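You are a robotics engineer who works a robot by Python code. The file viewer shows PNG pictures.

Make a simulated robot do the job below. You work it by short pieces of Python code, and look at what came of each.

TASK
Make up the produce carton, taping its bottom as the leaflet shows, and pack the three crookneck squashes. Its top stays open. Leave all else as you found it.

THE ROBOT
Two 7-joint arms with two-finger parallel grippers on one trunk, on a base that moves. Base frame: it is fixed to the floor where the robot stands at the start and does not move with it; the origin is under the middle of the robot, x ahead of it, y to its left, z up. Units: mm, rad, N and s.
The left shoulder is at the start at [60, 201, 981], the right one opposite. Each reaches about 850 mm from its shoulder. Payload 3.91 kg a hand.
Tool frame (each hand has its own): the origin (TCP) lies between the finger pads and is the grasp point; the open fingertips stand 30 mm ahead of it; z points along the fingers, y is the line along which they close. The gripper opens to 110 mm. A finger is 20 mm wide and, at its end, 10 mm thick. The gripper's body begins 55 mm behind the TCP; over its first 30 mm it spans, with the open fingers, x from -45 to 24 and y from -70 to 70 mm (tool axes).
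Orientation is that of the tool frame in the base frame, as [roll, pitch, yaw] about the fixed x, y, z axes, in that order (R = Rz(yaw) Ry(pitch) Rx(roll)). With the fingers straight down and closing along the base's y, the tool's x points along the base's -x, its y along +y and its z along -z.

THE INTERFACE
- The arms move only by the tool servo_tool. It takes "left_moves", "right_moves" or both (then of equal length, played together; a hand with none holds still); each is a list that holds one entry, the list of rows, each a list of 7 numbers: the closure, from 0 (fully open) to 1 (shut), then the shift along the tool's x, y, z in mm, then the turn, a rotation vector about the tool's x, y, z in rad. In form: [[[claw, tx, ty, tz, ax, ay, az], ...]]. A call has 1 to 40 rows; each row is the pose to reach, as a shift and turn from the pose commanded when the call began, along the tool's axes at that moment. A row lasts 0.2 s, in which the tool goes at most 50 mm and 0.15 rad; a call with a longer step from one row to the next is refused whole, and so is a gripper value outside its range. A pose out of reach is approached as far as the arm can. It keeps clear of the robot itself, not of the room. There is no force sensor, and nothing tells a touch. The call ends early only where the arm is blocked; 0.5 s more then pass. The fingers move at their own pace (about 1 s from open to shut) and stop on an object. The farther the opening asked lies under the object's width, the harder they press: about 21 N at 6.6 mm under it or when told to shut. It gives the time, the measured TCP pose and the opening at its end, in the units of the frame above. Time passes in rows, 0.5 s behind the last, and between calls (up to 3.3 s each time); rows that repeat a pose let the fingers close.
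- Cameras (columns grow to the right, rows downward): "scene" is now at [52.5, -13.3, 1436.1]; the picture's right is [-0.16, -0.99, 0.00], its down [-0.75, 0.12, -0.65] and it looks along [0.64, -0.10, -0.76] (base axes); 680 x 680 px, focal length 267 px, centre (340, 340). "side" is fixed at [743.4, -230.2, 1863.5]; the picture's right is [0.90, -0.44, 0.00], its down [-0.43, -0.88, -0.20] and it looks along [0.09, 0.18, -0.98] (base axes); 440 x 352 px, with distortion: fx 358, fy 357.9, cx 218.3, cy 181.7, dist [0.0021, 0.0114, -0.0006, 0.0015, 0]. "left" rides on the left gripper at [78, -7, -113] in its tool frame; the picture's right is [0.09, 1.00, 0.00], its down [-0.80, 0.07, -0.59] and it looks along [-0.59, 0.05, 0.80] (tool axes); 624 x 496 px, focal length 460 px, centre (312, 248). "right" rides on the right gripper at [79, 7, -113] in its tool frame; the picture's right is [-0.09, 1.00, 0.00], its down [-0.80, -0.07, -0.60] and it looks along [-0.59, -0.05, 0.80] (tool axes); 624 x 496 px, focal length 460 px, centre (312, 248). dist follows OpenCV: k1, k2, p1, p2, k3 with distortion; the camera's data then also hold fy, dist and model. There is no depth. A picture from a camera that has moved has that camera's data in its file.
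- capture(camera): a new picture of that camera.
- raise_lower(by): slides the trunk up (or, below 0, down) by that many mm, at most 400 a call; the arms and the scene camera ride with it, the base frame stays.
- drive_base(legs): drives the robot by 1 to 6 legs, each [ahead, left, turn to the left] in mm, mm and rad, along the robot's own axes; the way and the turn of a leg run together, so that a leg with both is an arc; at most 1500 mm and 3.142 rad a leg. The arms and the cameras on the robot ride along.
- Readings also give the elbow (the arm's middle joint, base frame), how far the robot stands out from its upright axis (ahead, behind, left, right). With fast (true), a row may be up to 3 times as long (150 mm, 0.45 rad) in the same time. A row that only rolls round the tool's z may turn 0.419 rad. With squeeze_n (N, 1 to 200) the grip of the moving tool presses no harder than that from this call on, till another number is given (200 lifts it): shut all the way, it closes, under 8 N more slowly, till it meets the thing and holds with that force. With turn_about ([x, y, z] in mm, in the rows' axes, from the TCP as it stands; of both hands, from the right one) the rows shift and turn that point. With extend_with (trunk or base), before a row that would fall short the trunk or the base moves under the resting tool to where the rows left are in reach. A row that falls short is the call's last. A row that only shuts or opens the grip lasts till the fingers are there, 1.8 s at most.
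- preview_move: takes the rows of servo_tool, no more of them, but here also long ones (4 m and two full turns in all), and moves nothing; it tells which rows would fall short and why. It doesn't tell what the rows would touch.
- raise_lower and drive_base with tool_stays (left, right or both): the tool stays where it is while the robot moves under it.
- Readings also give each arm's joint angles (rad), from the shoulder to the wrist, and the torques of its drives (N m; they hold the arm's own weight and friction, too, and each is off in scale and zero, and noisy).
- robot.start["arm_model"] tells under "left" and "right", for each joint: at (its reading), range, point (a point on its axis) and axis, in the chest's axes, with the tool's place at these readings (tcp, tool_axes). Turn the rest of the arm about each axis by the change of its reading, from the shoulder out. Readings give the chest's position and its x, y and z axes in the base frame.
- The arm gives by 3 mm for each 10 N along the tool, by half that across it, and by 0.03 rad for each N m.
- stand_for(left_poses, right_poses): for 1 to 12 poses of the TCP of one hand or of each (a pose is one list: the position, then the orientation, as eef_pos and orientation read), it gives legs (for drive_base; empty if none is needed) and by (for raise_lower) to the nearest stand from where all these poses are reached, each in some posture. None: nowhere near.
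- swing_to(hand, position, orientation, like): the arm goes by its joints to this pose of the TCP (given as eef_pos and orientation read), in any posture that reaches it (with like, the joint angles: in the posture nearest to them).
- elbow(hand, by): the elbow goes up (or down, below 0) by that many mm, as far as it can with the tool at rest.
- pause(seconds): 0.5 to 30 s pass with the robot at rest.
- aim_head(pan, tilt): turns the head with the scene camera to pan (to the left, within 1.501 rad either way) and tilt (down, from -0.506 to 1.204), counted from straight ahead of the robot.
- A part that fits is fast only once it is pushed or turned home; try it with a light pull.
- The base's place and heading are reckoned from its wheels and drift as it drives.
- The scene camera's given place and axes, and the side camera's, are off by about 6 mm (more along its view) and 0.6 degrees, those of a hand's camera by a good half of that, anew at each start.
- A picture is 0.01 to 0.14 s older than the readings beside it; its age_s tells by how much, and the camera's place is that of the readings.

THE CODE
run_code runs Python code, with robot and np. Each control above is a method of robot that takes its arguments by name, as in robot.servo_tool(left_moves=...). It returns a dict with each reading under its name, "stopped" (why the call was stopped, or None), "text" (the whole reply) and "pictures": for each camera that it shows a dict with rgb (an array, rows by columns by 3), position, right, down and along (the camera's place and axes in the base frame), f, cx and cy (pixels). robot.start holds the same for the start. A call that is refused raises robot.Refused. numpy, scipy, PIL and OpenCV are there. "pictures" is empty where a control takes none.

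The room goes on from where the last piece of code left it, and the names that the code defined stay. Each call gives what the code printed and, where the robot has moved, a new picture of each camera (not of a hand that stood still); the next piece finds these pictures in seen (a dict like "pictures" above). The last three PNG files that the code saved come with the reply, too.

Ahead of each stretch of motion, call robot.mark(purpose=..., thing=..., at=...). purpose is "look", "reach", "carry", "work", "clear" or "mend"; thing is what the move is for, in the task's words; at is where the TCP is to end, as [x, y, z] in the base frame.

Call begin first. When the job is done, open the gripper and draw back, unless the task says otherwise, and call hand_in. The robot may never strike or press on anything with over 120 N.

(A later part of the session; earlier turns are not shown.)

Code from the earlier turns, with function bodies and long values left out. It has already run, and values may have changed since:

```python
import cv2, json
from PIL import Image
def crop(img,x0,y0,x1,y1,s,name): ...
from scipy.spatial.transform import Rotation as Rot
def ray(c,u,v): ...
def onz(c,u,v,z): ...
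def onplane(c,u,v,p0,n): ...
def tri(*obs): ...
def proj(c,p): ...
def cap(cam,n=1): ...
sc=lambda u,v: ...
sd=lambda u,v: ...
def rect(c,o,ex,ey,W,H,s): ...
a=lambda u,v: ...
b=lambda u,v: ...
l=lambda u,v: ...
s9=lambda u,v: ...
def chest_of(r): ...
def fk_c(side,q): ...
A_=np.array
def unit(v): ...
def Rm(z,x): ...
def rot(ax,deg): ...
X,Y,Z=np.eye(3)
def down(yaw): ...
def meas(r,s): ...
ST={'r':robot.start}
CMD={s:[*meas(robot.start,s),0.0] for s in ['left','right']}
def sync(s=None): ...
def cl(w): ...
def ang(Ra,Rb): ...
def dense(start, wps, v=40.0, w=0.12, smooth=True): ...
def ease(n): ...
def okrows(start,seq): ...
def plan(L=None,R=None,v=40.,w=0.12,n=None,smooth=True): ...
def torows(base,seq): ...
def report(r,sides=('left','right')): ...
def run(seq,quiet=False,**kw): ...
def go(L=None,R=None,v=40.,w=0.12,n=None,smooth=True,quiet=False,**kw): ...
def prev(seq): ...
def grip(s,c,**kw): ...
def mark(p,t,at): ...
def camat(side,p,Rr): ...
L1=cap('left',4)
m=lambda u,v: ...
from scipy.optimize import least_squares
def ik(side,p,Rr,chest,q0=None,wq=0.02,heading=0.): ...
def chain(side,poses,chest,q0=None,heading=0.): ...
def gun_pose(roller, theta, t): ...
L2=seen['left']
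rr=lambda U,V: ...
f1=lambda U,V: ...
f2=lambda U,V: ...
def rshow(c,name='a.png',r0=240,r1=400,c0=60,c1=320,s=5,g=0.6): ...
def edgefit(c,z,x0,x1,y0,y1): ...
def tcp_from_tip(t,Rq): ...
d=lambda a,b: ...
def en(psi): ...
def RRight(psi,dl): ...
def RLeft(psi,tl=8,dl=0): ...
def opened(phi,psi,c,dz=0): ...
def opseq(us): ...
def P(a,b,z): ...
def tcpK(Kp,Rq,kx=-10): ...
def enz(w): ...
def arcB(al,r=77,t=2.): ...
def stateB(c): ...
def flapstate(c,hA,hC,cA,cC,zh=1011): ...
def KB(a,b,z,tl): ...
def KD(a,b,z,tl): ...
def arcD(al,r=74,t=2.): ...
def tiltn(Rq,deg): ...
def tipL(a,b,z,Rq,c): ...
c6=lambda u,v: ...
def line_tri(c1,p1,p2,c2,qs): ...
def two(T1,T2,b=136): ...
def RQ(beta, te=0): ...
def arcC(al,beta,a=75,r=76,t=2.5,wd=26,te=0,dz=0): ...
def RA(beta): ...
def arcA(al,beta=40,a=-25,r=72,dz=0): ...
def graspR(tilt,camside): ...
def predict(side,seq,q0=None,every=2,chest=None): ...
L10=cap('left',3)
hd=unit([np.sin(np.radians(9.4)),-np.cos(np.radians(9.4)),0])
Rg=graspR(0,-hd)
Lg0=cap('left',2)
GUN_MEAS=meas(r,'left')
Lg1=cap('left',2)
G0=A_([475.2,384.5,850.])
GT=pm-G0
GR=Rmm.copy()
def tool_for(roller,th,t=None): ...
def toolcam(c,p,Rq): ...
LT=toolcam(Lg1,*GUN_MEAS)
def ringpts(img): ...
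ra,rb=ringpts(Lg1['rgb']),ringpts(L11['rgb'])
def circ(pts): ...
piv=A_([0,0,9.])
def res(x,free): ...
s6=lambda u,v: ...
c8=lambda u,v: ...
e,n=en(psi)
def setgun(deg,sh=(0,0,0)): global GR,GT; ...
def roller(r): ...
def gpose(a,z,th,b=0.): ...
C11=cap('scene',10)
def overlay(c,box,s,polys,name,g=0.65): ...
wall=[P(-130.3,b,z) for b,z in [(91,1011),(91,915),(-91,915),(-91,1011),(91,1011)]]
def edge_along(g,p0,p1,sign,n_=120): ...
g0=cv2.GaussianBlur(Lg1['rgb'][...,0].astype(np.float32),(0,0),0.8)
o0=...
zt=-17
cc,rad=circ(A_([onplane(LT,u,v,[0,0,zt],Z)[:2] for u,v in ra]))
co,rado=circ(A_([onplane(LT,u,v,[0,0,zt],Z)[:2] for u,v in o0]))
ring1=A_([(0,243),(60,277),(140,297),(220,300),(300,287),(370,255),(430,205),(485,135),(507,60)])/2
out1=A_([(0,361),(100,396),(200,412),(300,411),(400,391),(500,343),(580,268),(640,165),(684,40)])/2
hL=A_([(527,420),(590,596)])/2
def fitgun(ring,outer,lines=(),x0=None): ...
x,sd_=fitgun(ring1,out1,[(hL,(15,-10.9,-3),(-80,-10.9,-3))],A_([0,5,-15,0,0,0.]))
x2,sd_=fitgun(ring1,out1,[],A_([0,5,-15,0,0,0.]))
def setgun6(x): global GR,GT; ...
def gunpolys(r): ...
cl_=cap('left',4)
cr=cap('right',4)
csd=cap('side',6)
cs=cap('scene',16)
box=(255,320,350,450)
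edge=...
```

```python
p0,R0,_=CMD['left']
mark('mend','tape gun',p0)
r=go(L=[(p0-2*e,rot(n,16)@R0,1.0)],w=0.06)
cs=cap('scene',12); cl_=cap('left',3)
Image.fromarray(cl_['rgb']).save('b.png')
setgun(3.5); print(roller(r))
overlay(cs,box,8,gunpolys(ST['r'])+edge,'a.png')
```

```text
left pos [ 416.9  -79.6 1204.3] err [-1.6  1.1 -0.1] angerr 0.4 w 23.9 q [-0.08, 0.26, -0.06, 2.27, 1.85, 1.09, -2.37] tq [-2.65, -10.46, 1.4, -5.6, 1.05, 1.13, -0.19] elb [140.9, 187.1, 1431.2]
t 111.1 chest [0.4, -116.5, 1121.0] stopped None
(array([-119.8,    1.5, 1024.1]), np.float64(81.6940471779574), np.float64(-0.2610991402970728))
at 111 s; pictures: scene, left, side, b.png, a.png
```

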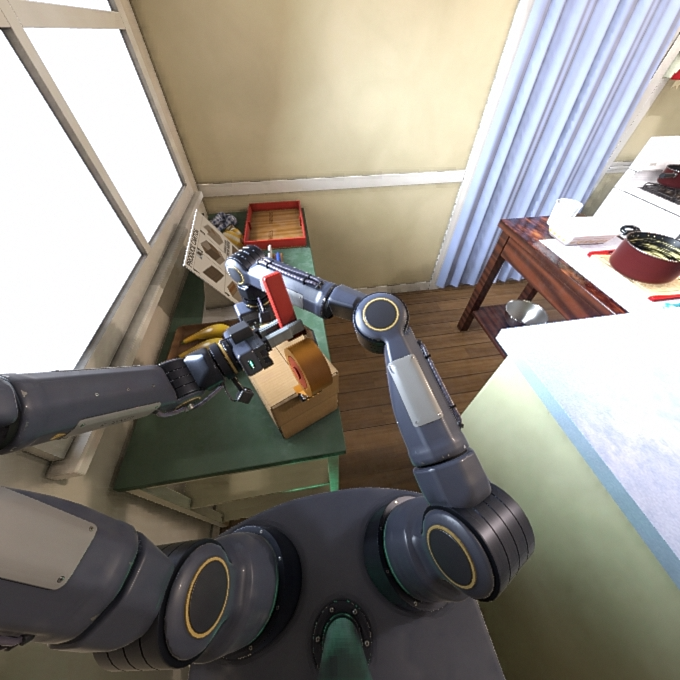

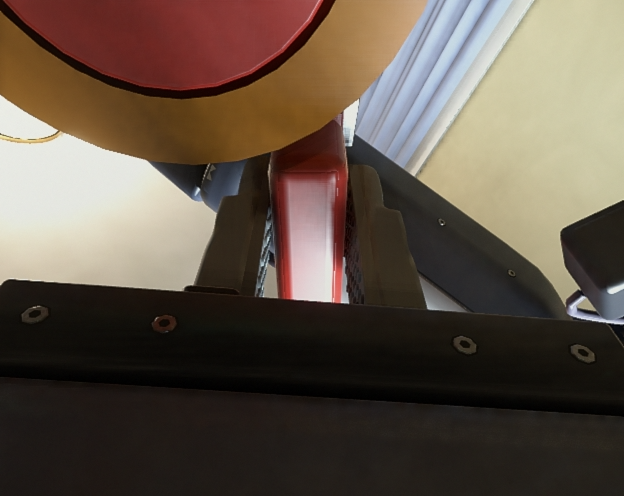

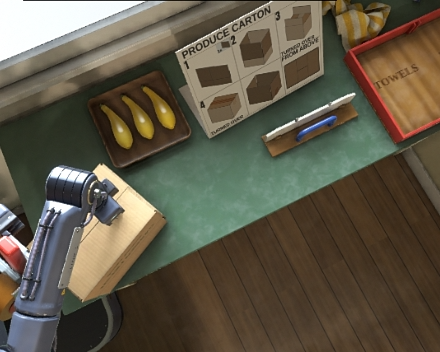

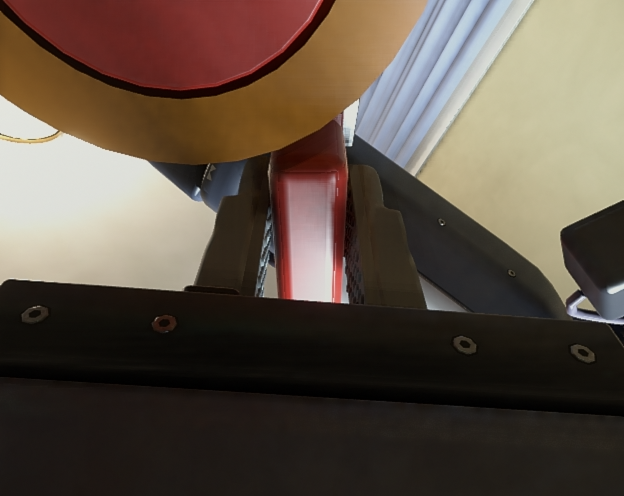

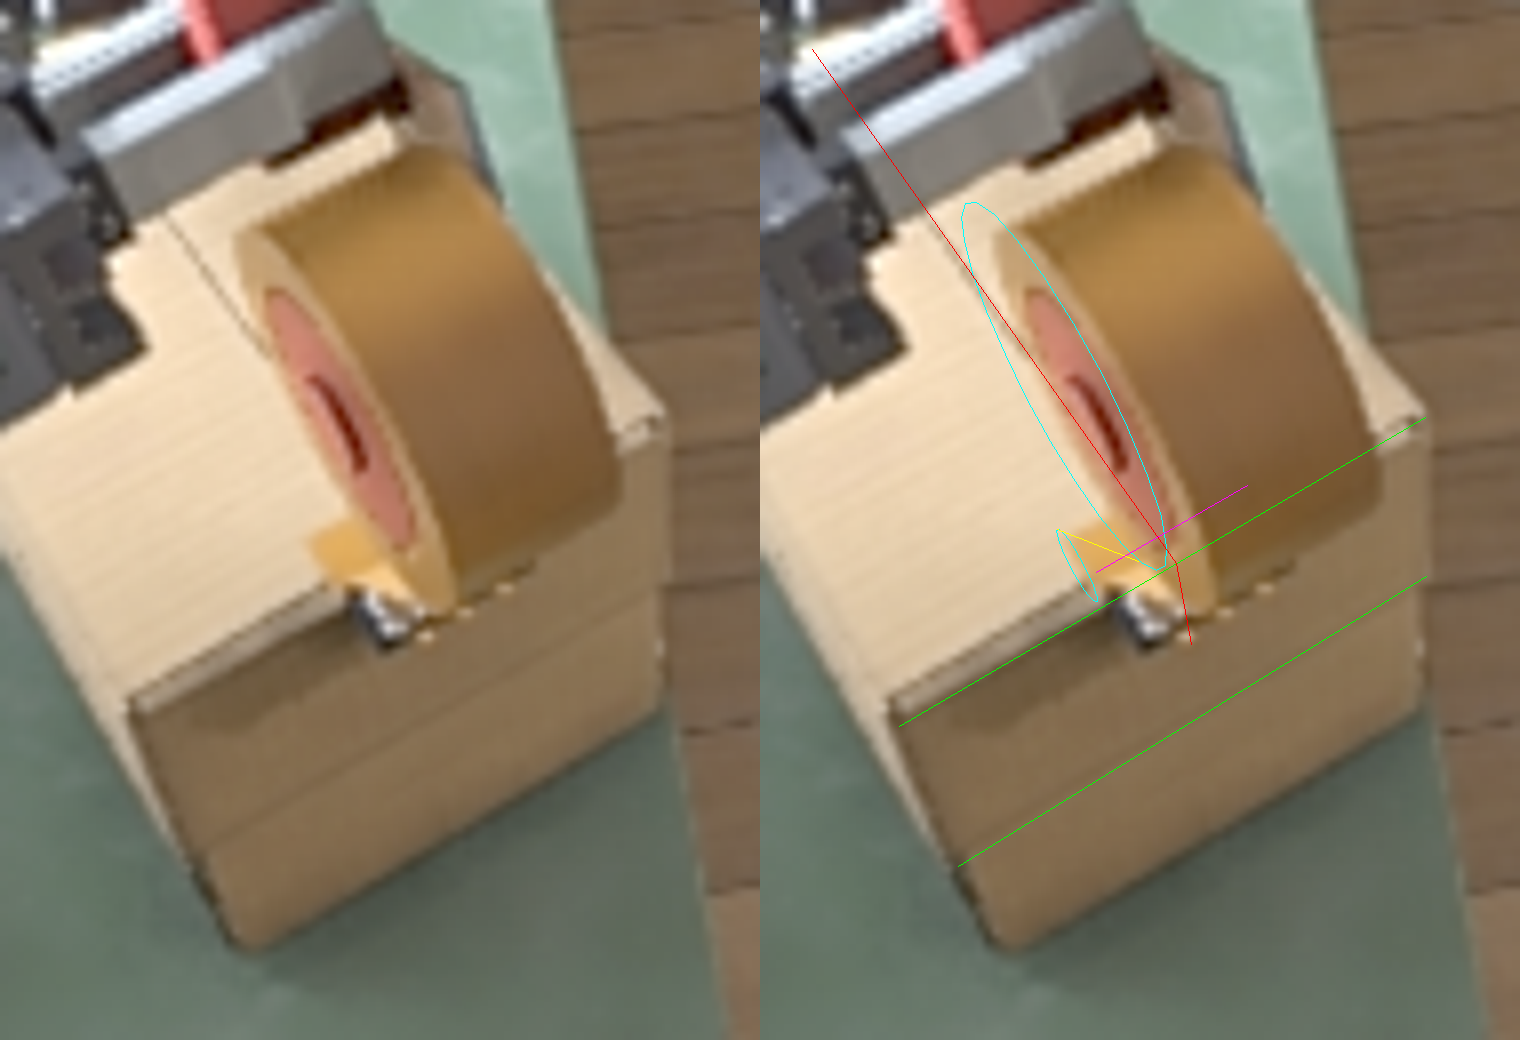

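```python
cs=cap('scene',30)
im=cs['rgb'][375:440,265:345].astype(float)
d=(im[...,0]-im[...,2])/(im.sum(2)+1); d=np.clip((d-0.12)/(0.3-0.12),0,1)
Image.fromarray((d*255).astype(np.uint8)).resize((960,780),Image.BICUBIC).save('a.png')
img=cap('left',4)['rgb']
ring=ringpts(img)
def outerpts(img,c0=(200,-75),rng=(200,300),angs=np.arange(38,125,3)):
    f=img.astype(np.float32); m=cv2.GaussianBlur((f[...,0]-f[...,2])/(f.sum(2)+20)*(f[...,1]>0.5*f[...,0]),(0,0),0.7); out=[]
    for a_ in np.radians(angs):
        rr_=np.arange(*rng,0.25); us=c0[0]+rr_*np.cos(a_); vs=c0[1]+rr_*np.sin(a_); ok=(vs>1)&(us>1)
        if ok.sum()<100: continue
        prof=cv2.remap(m,(us[ok]-.5).astype(np.float32)[None],(vs[ok]-.5).astype(np.float32)[None],cv2.INTER_LINEAR)[0]
        j=np.argmin(np.gradient(prof)); out.append((us[ok][j],vs[ok][j]))
    return A_(out)
outer=outerpts(img)
v=img.copy()
for u,w in ring: cv2.circle(v,(int(u),int(w)),2,(0,255,0),-1)
for u,w in outer: cv2.circle(v,(int(u),int(w)),2,(0,255,255),-1)
Image.fromarray(np.hstack([v,Lg1['rgb'] if isinstance(Lg1,dict) else Lg1])).save('b.png')
print(cc,rad,co,rado,zt,piv)
```

```text
[ 77.5 -27.8] 36.026031078916596 [ 77.4 -27.6] 51.2569197951751 -17 [0. 0. 9.]
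at 111 s; pictures: a.png, b.png
```

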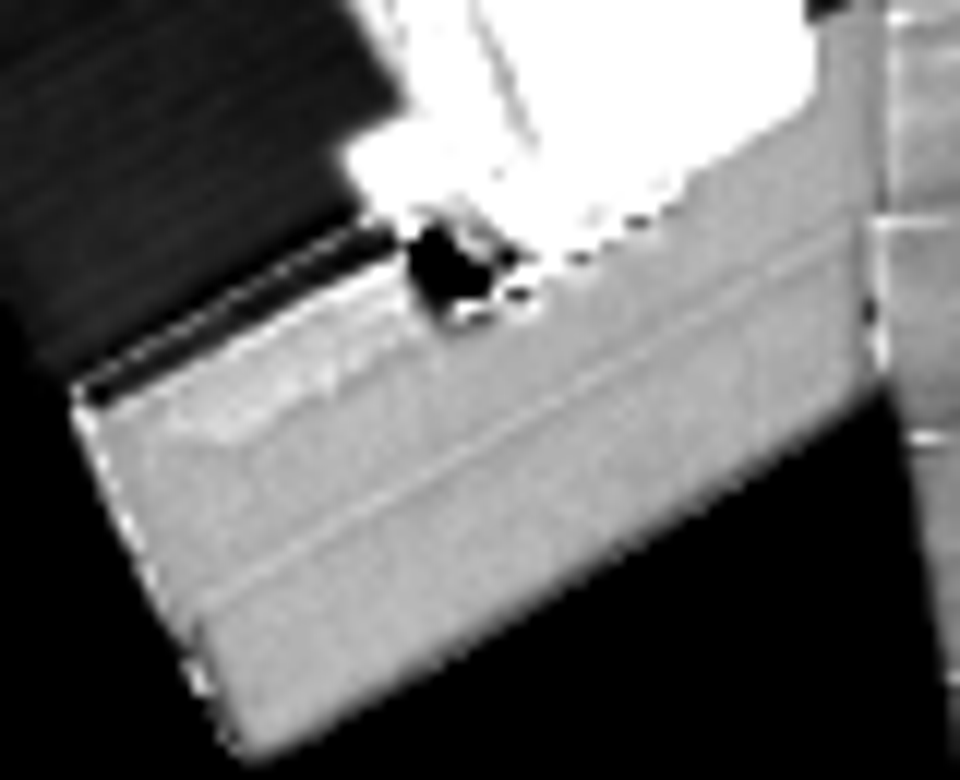

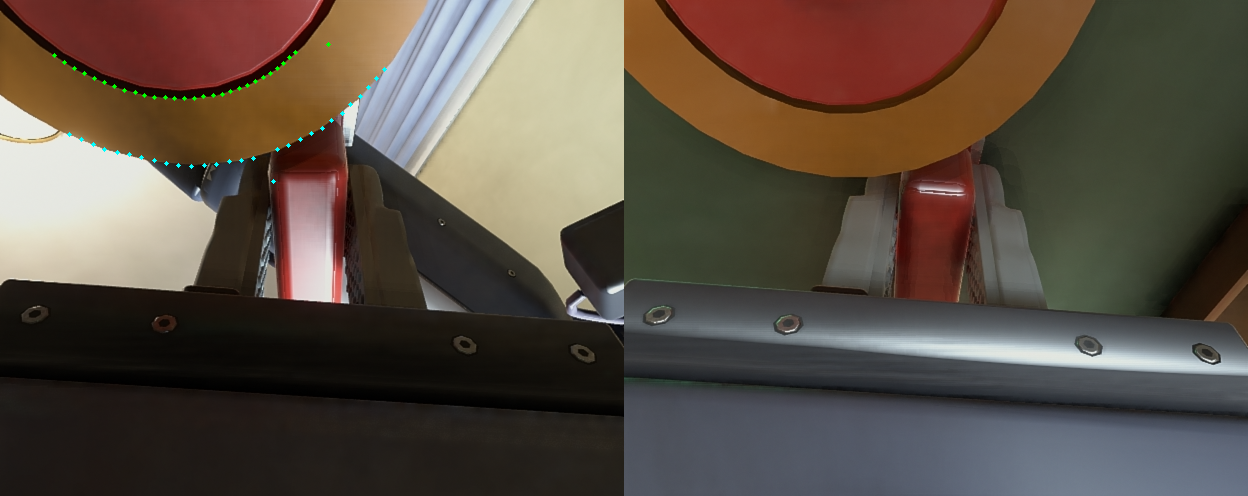

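```python
def fitnow(img,x0=None,show=None):
    ring=ringpts(img); outer=outerpts(img)
    for it in range(3):
        x,sd=fitgun(ring,outer,x0=x0)
        T=Rot.from_rotvec(np.radians(x[:3])).as_matrix(); f=lambda p:piv+T@(A_(p,float)-piv)+x[3:6]; nn=T@Z
        c3=f([*cc,zt]); r1=A_([np.linalg.norm(onplane(LT,u,v,c3,nn)-c3)-rad for u,v in ring])
        c3=f([*co,zt]); r2=A_([np.linalg.norm(onplane(LT,u,v,c3,nn)-c3)-rado for u,v in outer])
        th=[2.0,1.0,0.5][it]
        ring=ring[abs(r1)<th]; outer=outer[abs(r2)<th]
    x,sd=fitgun(ring,outer,x0=x)
    return x,sd,len(ring),len(outer)
np.set_printoptions(precision=2,suppress=True)
print(fitnow(Lg1['rgb'] if isinstance(Lg1,dict) else Lg1))
x,sd,_,_=fitnow(img); print(x,sd); setgun6(x); print(roller(ST['r']))
overlay(cs,box,8,gunpolys(ST['r'])+edge,'a.png')
```

```text
(array([ 0.15, -1.27,  0.07, -0.25, -0.02, -1.71]), np.float64(0.09918974055614468), 36, 28)
[-0.55  2.09 -5.48  6.86 -0.48 -0.1 ] 0.1412870911506414
(array([-139.52,   -3.05, 1021.23]), np.float64(76.1965725158893), np.float64(1.0657041672886096))
at 111 s; pictures: a.png
```

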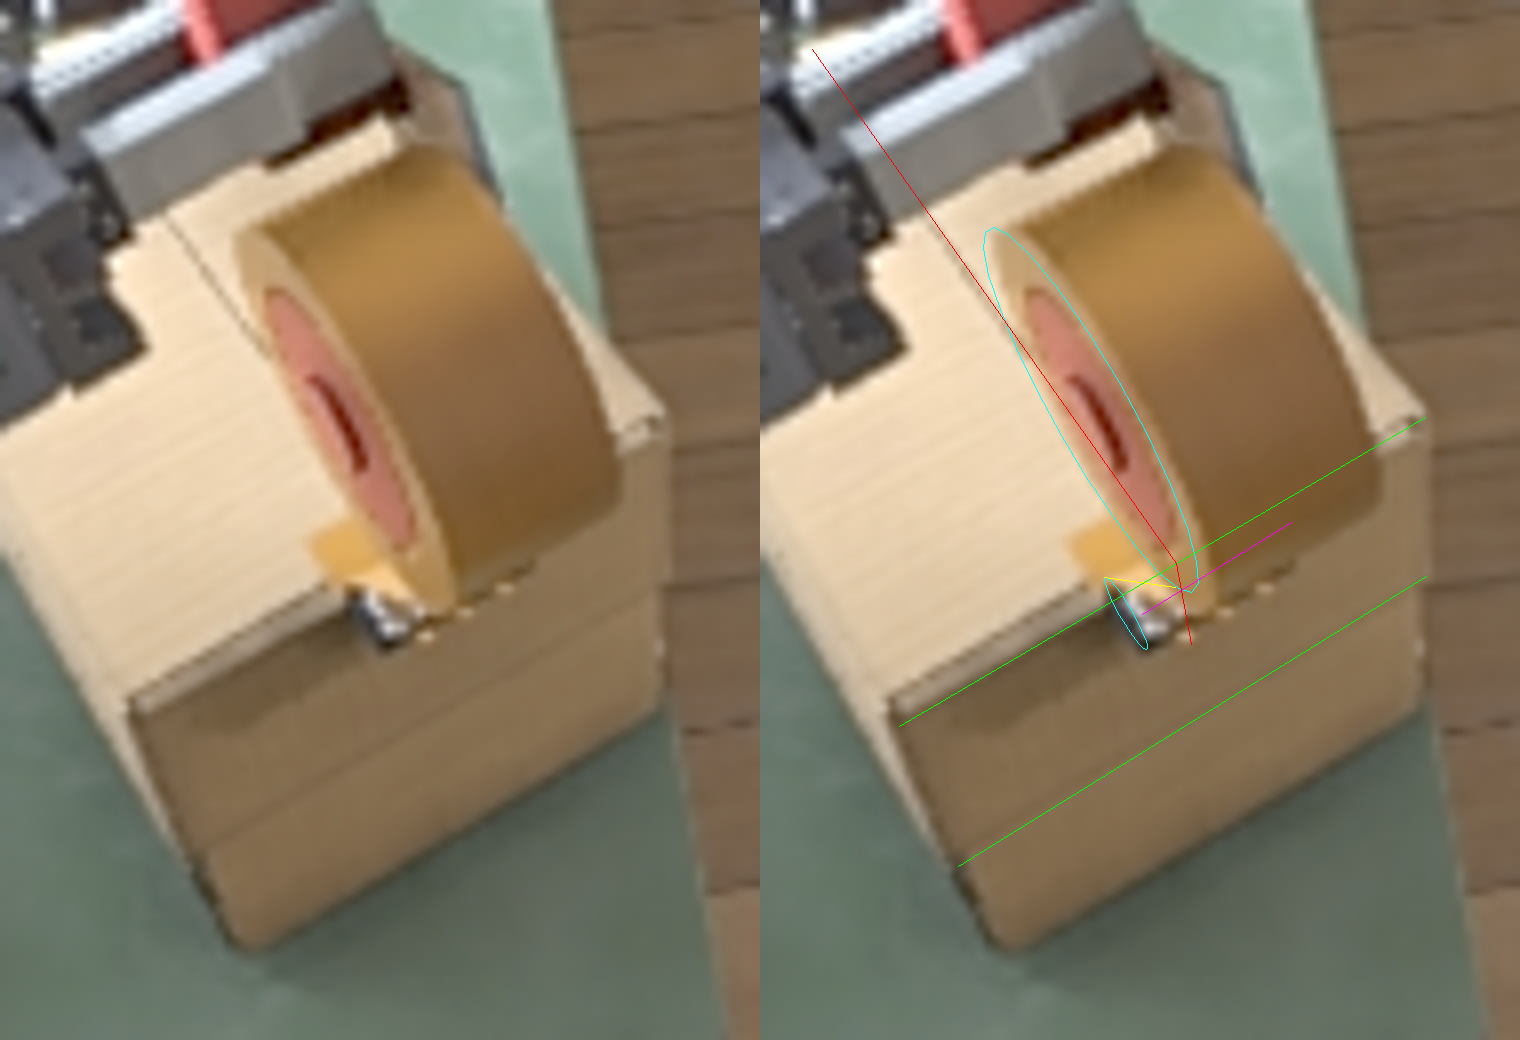

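```python
X0=A_([0,2.1,0,6.9,0,0]); setgun6(X0)
def cmdroller():
    p,Rq,_=CMD['left']; Rgun=Rq@GR.T; ro=p-Rgun@GT; up=-Rgun[:,1]
    return enz(ro),np.degrees(np.arctan2(up[2],up@e)),np.degrees(np.arcsin(up@n))
print(cmdroller())
wp=[gpose(-124,1026,84,0),gpose(-112,1025,87,0),gpose(-90,1023.5,92,0)]
seq=plan(L=wp,v=7,w=0.04); print(len(seq['left']))
mark('work','tape along the bottom seam',wp[-1][0])
r=run(seq)
def look(show=True,bx=box):
    global cs,img
    cs=cap('scene',12); img=cap('left',3)['rgb']
    x,sd,n1,n2=fitnow(img); setgun6(x); print('fit',x,'sd %.2f'%sd,n1,n2,'roller',roller(ST['r']))
    if show: overlay(cs,bx,8,gunpolys(ST['r'])+edge,'a.png')
    setgun6(X0); return x
x=look()
```

```text
(array([-119.87,   -4.22, 1017.42]), np.float64(81.998833159675), np.float64(0.8872986101108146))
8
left pos [ 413.3  -81.2 1211.5] err [-1.96 -0.37 -1.36] angerr 1.9 w 26.2 q [-0.09, 0.22, -0.06, 2.26, 1.81, 1.06, -2.46] tq [-1.36, -9.14, -0.02, -7.2, 1.03, 0.56, -0.79] elb [130.4, 188.3, 1436.1]
t 113.0 chest [-0.0, -116.6, 1121.1] stopped None
fit [  0.01  -1.32 -14.13   7.82  -0.47   2.94] sd 0.10 8 6 roller (array([-143.44,  -13.05, 1027.54]), np.float64(75.96619852774619), np.float64(3.327214877793616))
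at 113 s; pictures: scene, left, side, a.png
```

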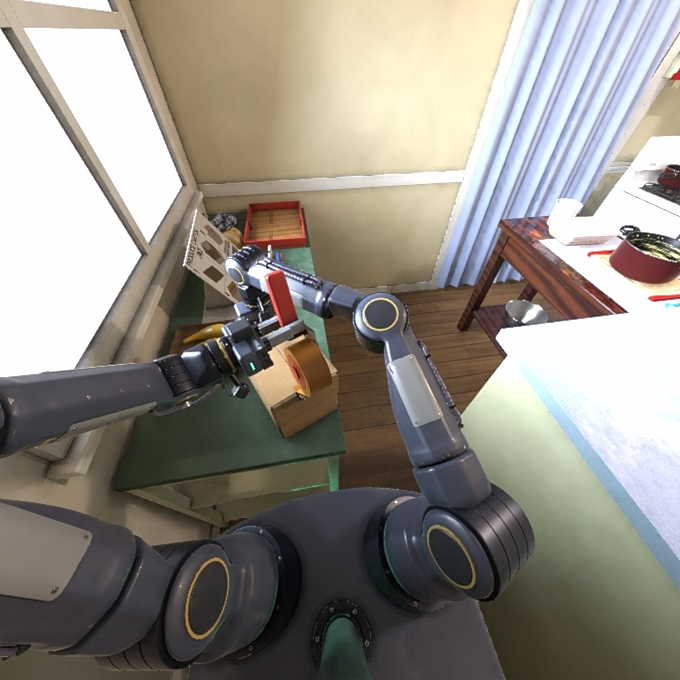

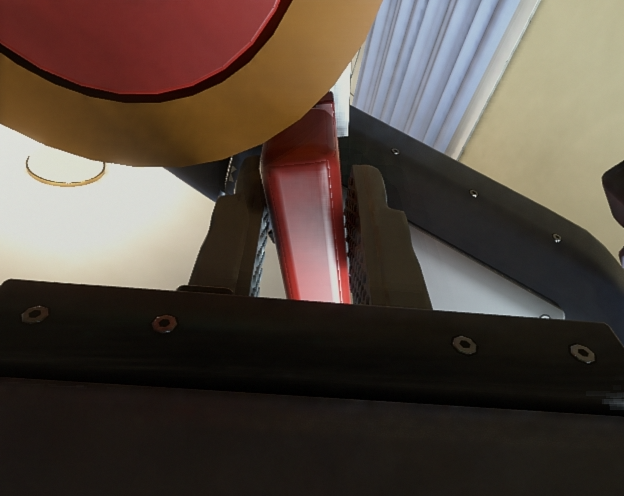

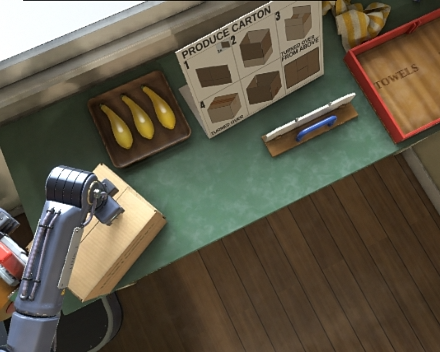

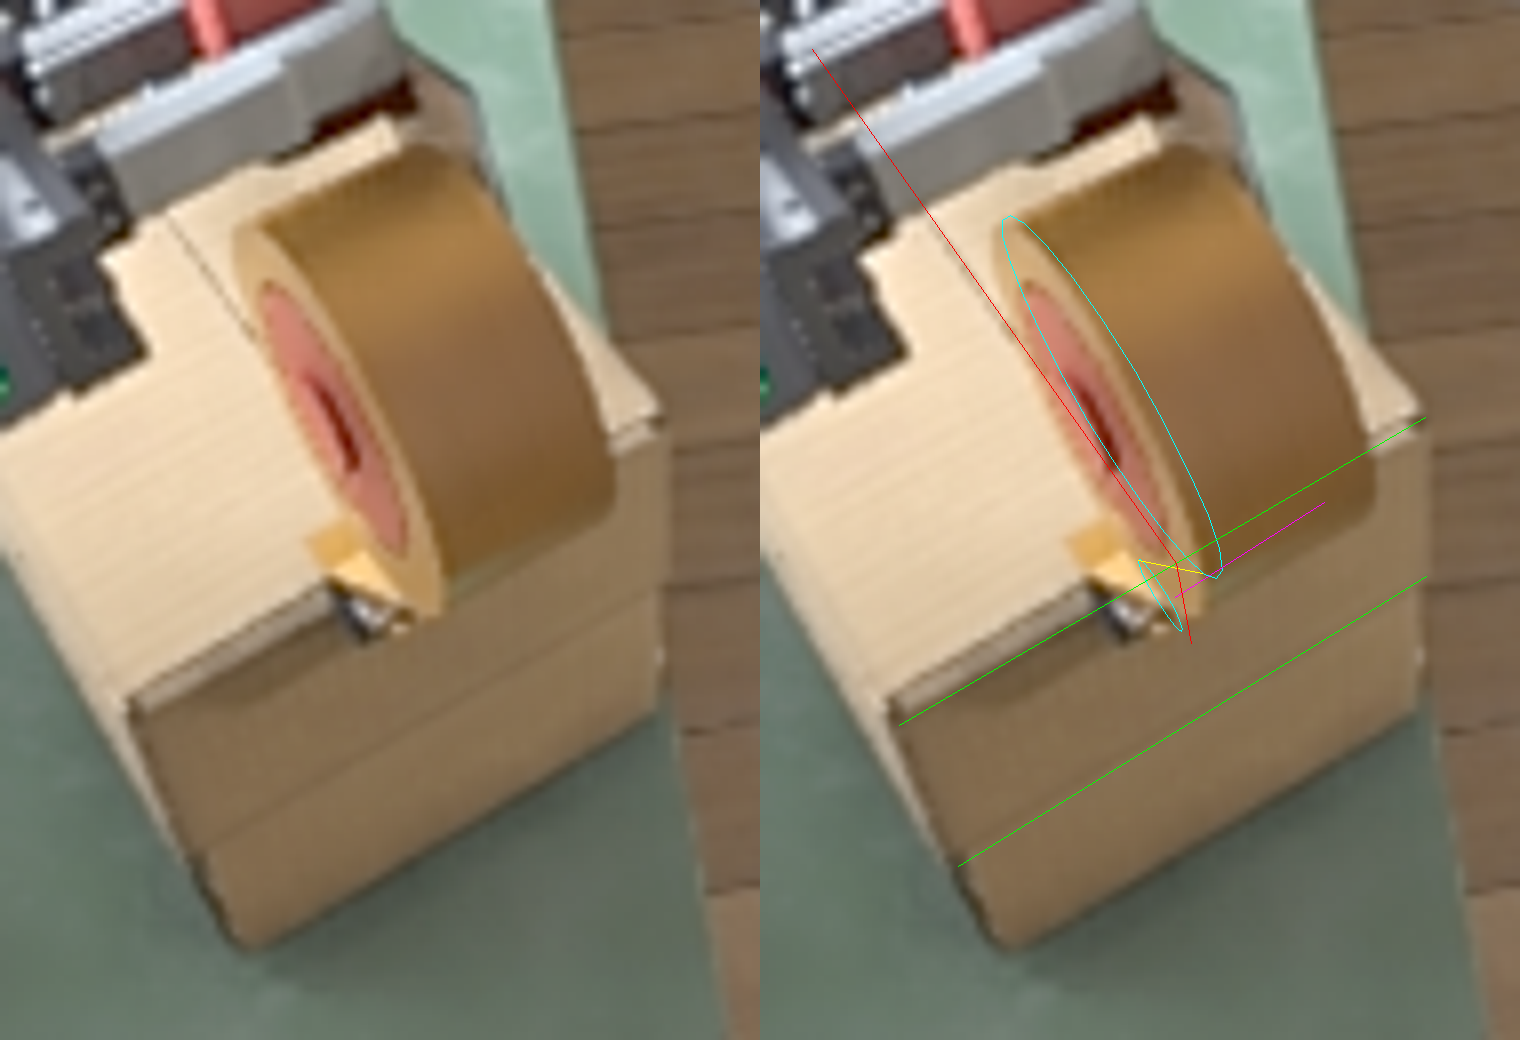

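```python
def gunpts(img,x):
    # edge points searched along the normals of the predicted circles
    T=Rot.from_rotvec(np.radians(x[:3])).as_matrix(); f=lambda p:piv+T@(A_(p,float)-piv)+x[3:6]
    fl=img.astype(np.float32); g=cv2.GaussianBlur(fl.sum(2),(0,0),0.8)
    m=cv2.GaussianBlur((fl[...,0]-fl[...,2])/(fl.sum(2)+20)*(fl[...,1]>0.5*fl[...,0]),(0,0),0.7)
    outs=[]
    for c2,r2,kind in ((cc,rad,0),(co,rado,1)):
        out=[]
        for a_ in np.radians(np.arange(0,360,3)):
            d=A_([np.cos(a_),np.sin(a_)]); p0=proj(LT,f([*(c2+r2*d),zt])); p1=proj(LT,f([*(c2+(r2+1)*d),zt]))
            if not(14<p0[0]<600 and 14<p0[1]<300): continue
            u=unit(p1-p0); s_=np.arange(-14,14.1,0.25); q=p0+s_[:,None]*u
            prof=cv2.remap(g if kind==0 else m,(q[:,0]-.5).astype(np.float32)[None],(q[:,1]-.5).astype(np.float32)[None],cv2.INTER_LINEAR)[0]
            dd=np.gradient(prof)
            if kind==0:
                k=np.argmin(prof[:-8]); j=k+np.argmax(dd[k:k+45])
            else: j=np.argmin(dd)
            if 2<j<len(s_)-3: out.append(q[j])
        outs.append(A_(out))
    return outs
from scipy.optimize import least_squares
def fitnow(img,x0):
    x=A_(x0,float)
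    for it in range(3):
        ring,outer=gunpts(img,x)
        def res(x):
            T=Rot.from_rotvec(np.radians(x[:3])).as_matrix(); f=lambda p:piv+T@(A_(p,float)-piv)+x[3:6]; nn=T@Z
            c3=f([*cc,zt]); o=[np.linalg.norm(onplane(LT,u,v,c3,nn)-c3)-rad for u,v in ring]
            c3=f([*co,zt]); o+=[np.linalg.norm(onplane(LT,u,v,c3,nn)-c3)-rado for u,v in outer]
            return o+[0.3*x[0],0.01*(x[3]-7),0.3*x[4],0.1*x[5]]
        s_=least_squares(res,x,loss='cauchy',f_scale=0.2); x=s_.x
    return x,np.median(abs(s_.fun)),len(ring),len(outer)
img=cap('left',4)['rgb']
x,sd,n1,n2=fitnow(img,[0,2,-11,7,0,0]); print(x,sd,n1,n2); setgun6(x); print(roller(ST['r']))
cs=cap('scene',30)
overlay(cs,(280,370,325,415),16,gunpolys(ST['r'])+edge,'a.png'); setgun6(X0)
print(fitnow(Lg1['rgb'] if isinstance(Lg1,dict) else Lg1,np.zeros(6)))
import os; print(sorted(os.listdir('.')))
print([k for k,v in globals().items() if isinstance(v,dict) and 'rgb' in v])
```

```text
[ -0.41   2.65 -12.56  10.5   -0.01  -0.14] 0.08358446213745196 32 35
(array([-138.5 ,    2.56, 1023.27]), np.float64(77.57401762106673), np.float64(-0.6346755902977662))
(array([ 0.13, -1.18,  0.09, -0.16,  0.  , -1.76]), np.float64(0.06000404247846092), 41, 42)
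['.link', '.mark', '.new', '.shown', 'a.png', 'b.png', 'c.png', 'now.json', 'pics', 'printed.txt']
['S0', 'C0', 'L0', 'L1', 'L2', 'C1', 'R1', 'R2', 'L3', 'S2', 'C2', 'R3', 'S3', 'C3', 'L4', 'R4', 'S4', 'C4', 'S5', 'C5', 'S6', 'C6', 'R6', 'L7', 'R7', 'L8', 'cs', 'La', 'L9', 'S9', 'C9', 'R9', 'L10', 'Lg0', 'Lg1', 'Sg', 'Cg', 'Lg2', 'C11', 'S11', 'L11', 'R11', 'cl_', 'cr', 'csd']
at 113 s; pictures: a.png
```

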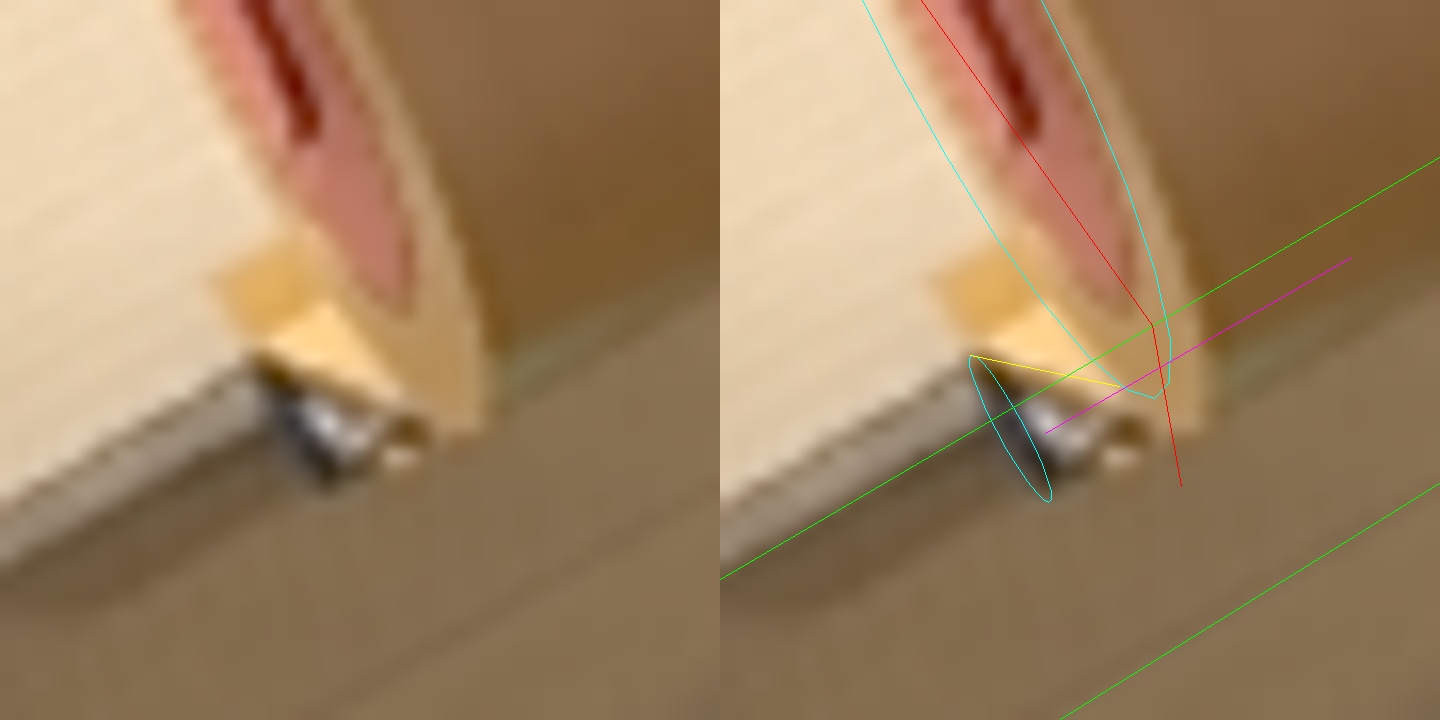

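```python
X0=A_([0,2.4,0,12,0,0]); setgun6(X0); print(cmdroller())
wp=[gpose(-116,1029.5,85,0)]
print(enz(wp[0][0]),enz(CMD['left'][0]))
mark('mend','tape gun',wp[-1][0])
r=go(L=wp,v=5,w=0.04)
def look(x0=None,bx=(270,355,330,415),s=12):
    global cs,img
    cs=cap('scene',12); img=cap('left',3)['rgb']
    best=None
    for ph in ([0,-6,-12] if x0 is None else [x0]):
        x=X0.copy(); x[2]=ph
        o=fitnow(img,x)
        sc=o[1]/(min(o[2],30)+min(o[3],30))
        if best is None or sc<best[0]: best=(sc,o)
    x,sd,n1,n2=best[1]; setgun6(x); print('fit',x,'sd %.2f'%sd,n1,n2,'roller',roller(ST['r']))
    overlay(cs,bx,s,gunpolys(ST['r'])+edge,'a.png')
    setgun6(X0); return x
x=look()
```

```text
(array([ -90.67,    0.74, 1018.46]), np.float64(92.0009074224721), np.float64(-0.29576514284506256))
[ -95.33    8.33 1222.78] [ -93.71    8.07 1212.86]
left pos [ 412.9  -80.9 1222.2] err [-0.79  0.4  -0.58] angerr 0.2 w 22.0 q [-0.1, 0.18, -0.05, 2.27, 1.82, 1.03, -2.35] tq [-2.57, -6.96, 1.57, -4.05, 0.66, 0.85, 0.18] elb [118.8, 187.9, 1438.4]
t 114.4 chest [0.3, -116.4, 1121.1] stopped None
fit [-0.    1.72 -0.11 10.36 -0.   -0.29] sd 0.06 28 29 roller (array([-115.73,   -1.3 , 1030.46]), np.float64(85.11115795262593), np.float64(0.7362764023505709))
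at 114 s; pictures: scene, left, side, a.png
```

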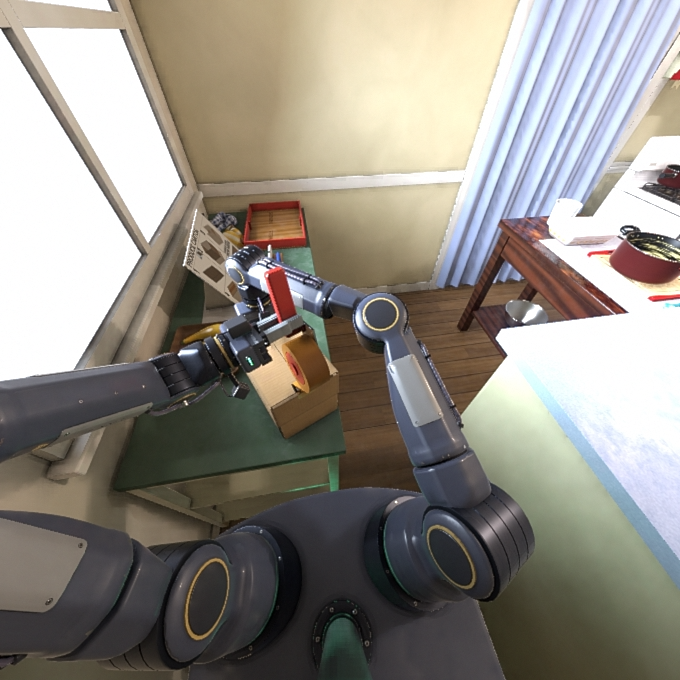

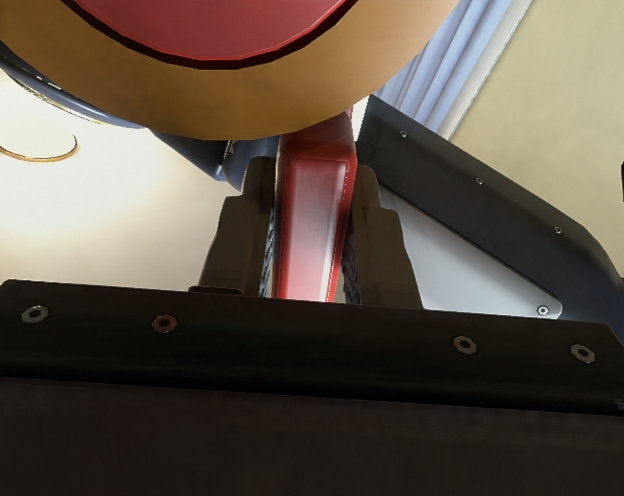

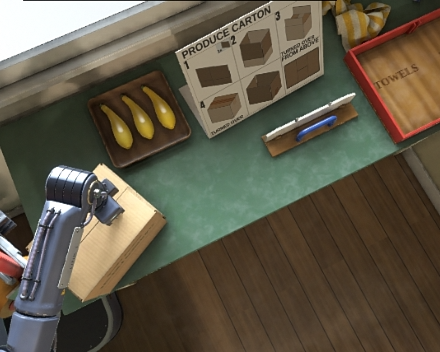

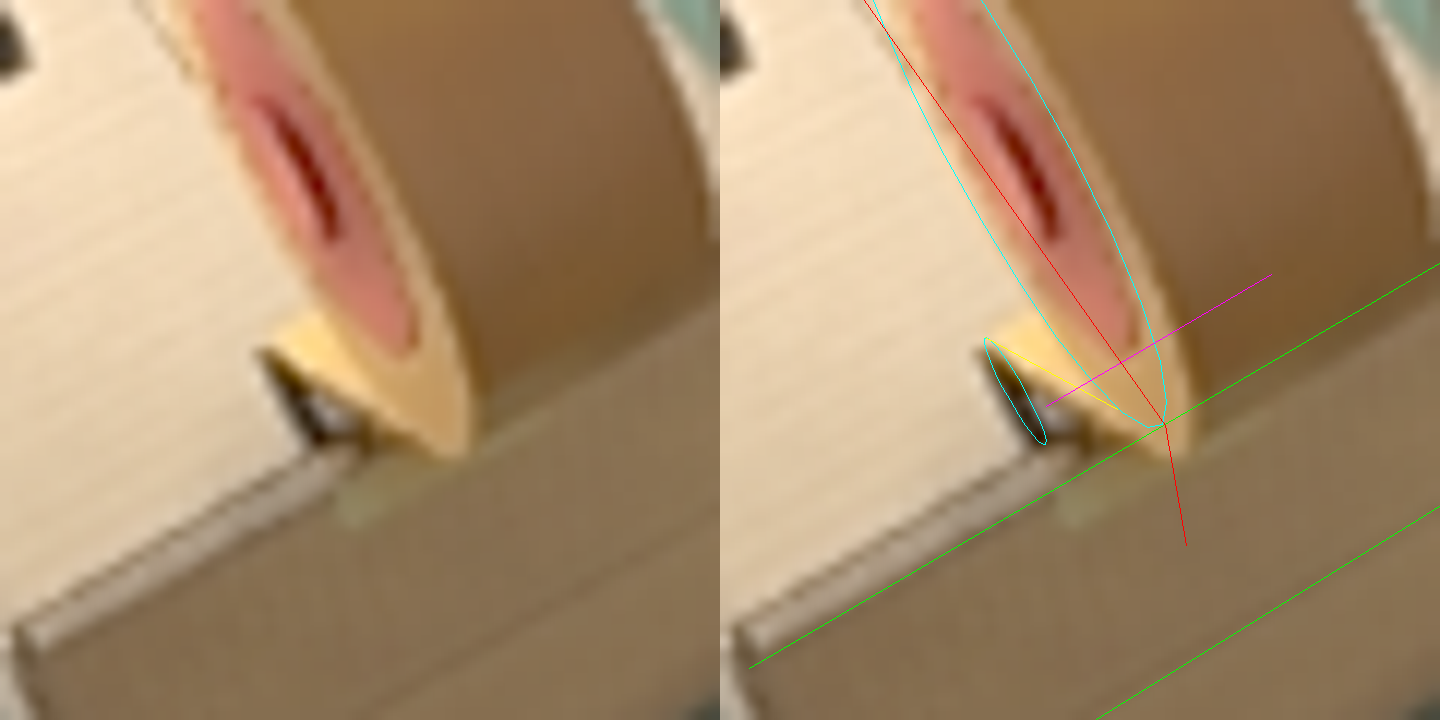

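```python
for k in ['S0','C0','L0','L1','L2','C1','R1','R2','L3','S2','C2','R3','S3','C3','L4','R4','S4','C4']:
    c=globals()[k]; print(k,c['rgb'].shape,np.round(c['position']),np.round(c['along'],2))
print(os.listdir('pics')[:10],len(os.listdir('pics')))
csd=cap('side',40)
crop(csd['rgb'],190,0,330,145,9,'b.png')
cs=cap('scene',40)
crop(cs['rgb'],175,195,250,320,9,'c.png')
```

```text
S0 (352, 440, 3) [ 743. -230. 1864.] [ 0.09  0.18 -0.98]
C0 (680, 680, 3) [  52.  -13. 1436.] [ 0.64 -0.1  -0.76]
L0 (496, 624, 3) [ 336.  156. 1069.] [ 0.59  0.05 -0.8 ]
L1 (496, 624, 3) [ 361.  161. 1034.] [ 0.32  0.7  -0.63]
L2 (496, 624, 3) [ 360.   44. 1034.] [ 0.32  0.7  -0.63]
C1 (680, 680, 3) [  51. -131. 1436.] [ 0.65 -0.1  -0.76]
R1 (496, 624, 3) [ 524. -382.  844.] [ 0.68  0.73 -0.05]
R2 (496, 624, 3) [ 556. -369.  826.] [ 0.54  0.84 -0.06]
L3 (496, 624, 3) [549.  -7. 979.] [ 0.46  0.38 -0.8 ]
S2 (352, 440, 3) [ 743. -230. 1864.] [ 0.09  0.18 -0.98]
C2 (680, 680, 3) [  54. -131. 1436.] [ 0.64 -0.1  -0.76]
R3 (496, 624, 3) [ 558. -357.  816.] [ 0.54  0.84 -0.03]
S3 (352, 440, 3) [ 743. -230. 1864.] [ 0.09  0.18 -0.98]
C3 (680, 680, 3) [  50. -131. 1436.] [ 0.65 -0.1  -0.76]
L4 (496, 624, 3) [549.  -8. 975.] [ 0.46  0.38 -0.8 ]
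R4 (496, 624, 3) [ 538. -390.  773.] [0.46 0.87 0.19]
S4 (352, 440, 3) [ 743. -230. 1864.] [ 0.09  0.18 -0.98]
C4 (680, 680, 3) [  52. -132. 1436.] [ 0.64 -0.1  -0.76]
['213_right.png', '171_side.png', '424_side.png', '001_scene.png', '576_scene.json', '507_left.png', '021_right.json', '266_left.png', '257_scene.png', '609_left.json'] 1368
at 114 s; pictures: b.png, c.png
```

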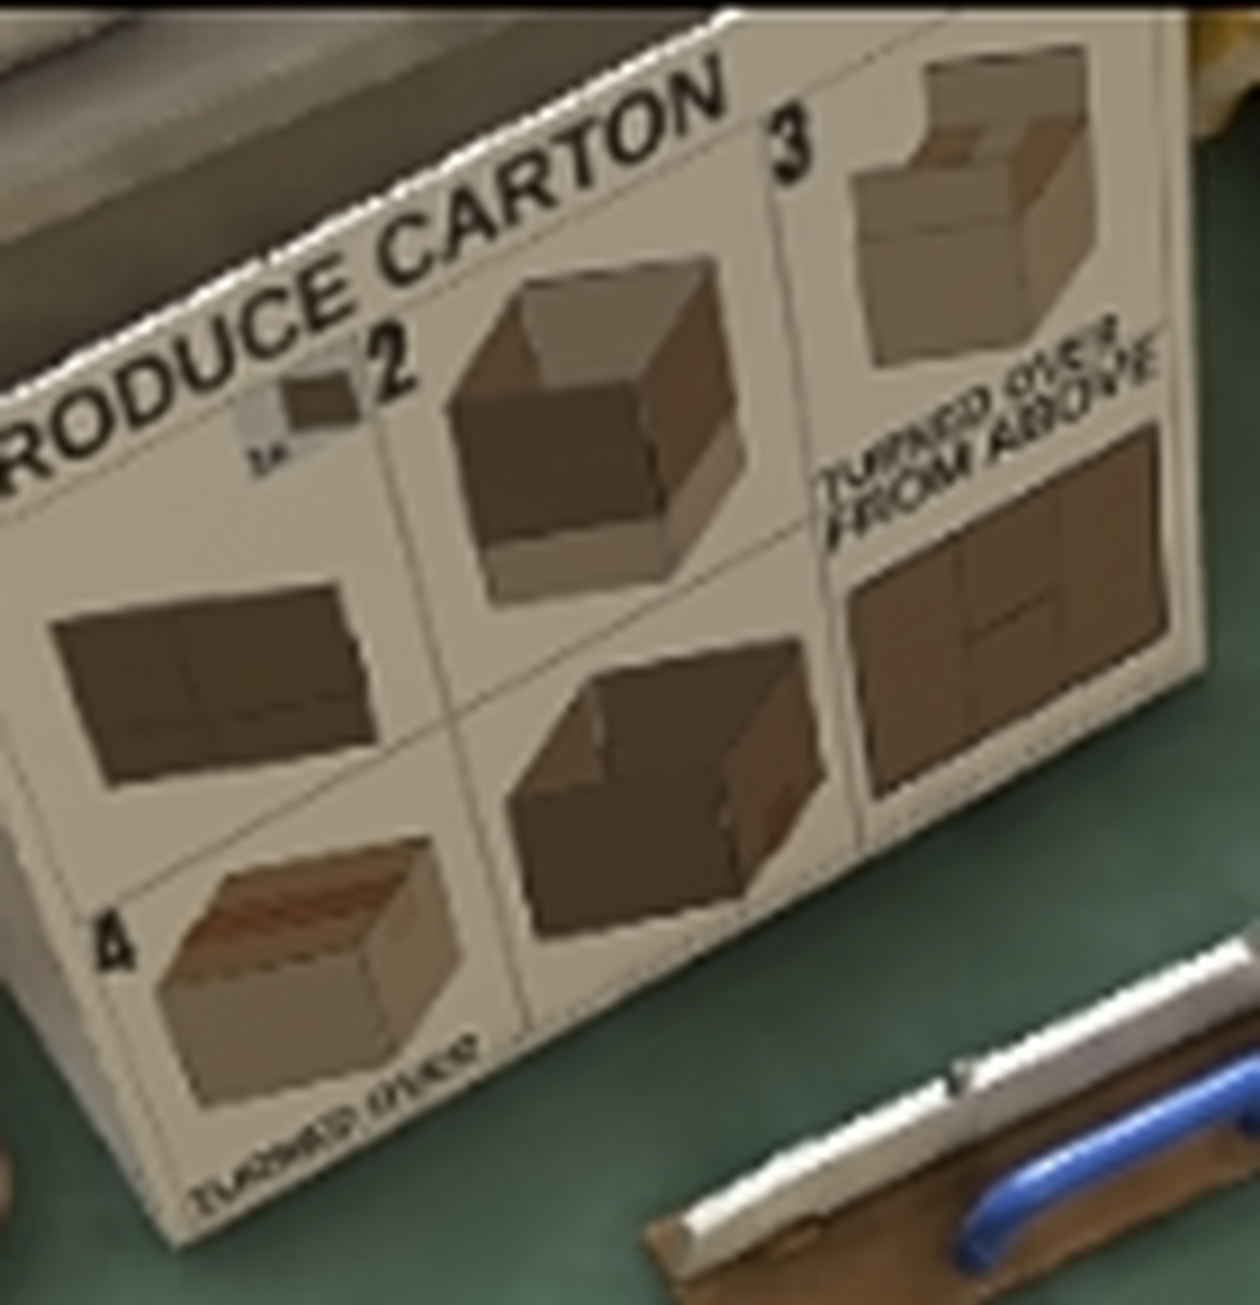

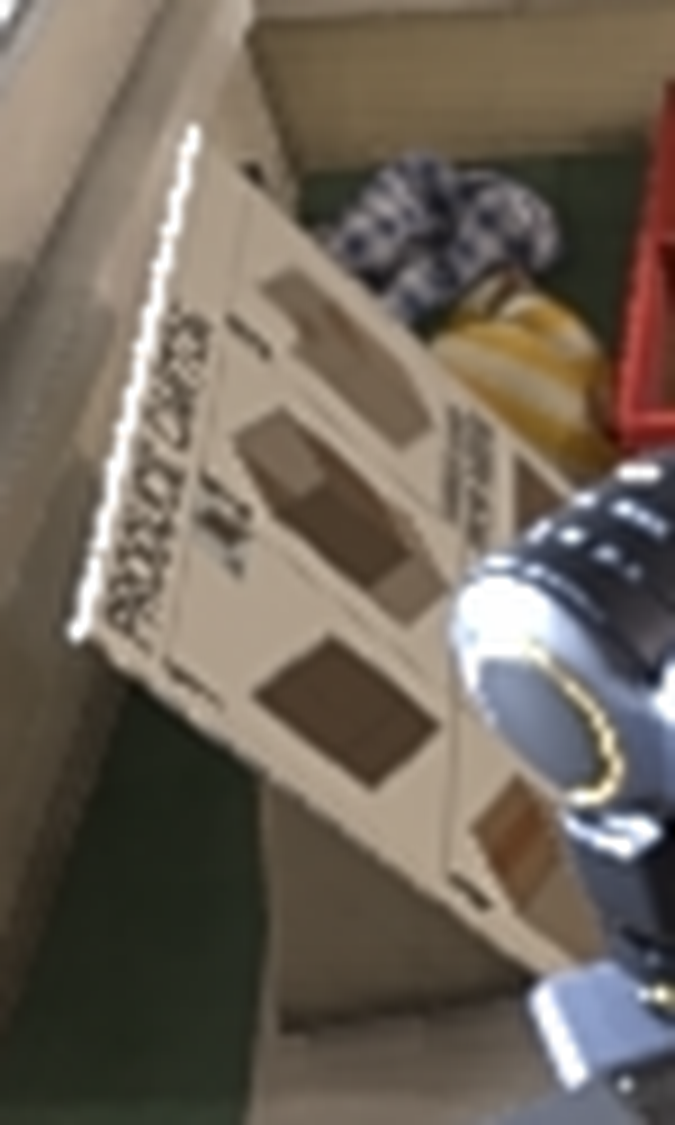

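```python
off=A_([0,0,0])
w1=rect(cs,P(-130.3,110,880),-n,Z,220,160,4)
w1=(np.clip((w1.astype(float)-50)/(170-50),0,1)*255).astype(np.uint8)
for zz in (1011,961,915): cv2.line(w1,(0,int((1040-zz)*4)),(30,int((1040-zz)*4)),(255,0,0),1)
Image.fromarray(w1).save('a.png')
br=lambda im:(255*(im/255.)**0.6).astype(np.uint8)
Image.fromarray(np.vstack([np.hstack([br(L1['rgb']),br(L2['rgb'])]),np.hstack([br(Lg0['rgb']),br(L10['rgb'])])])).save('b.png')
print(Rg,hd)
```

```text
[[-0.16  0.99 -0.  ]
 [ 0.99  0.16  0.  ]
 [ 0.    0.   -1.  ]] [ 0.16 -0.99  0.  ]
at 114 s; pictures: a.png, b.png
```

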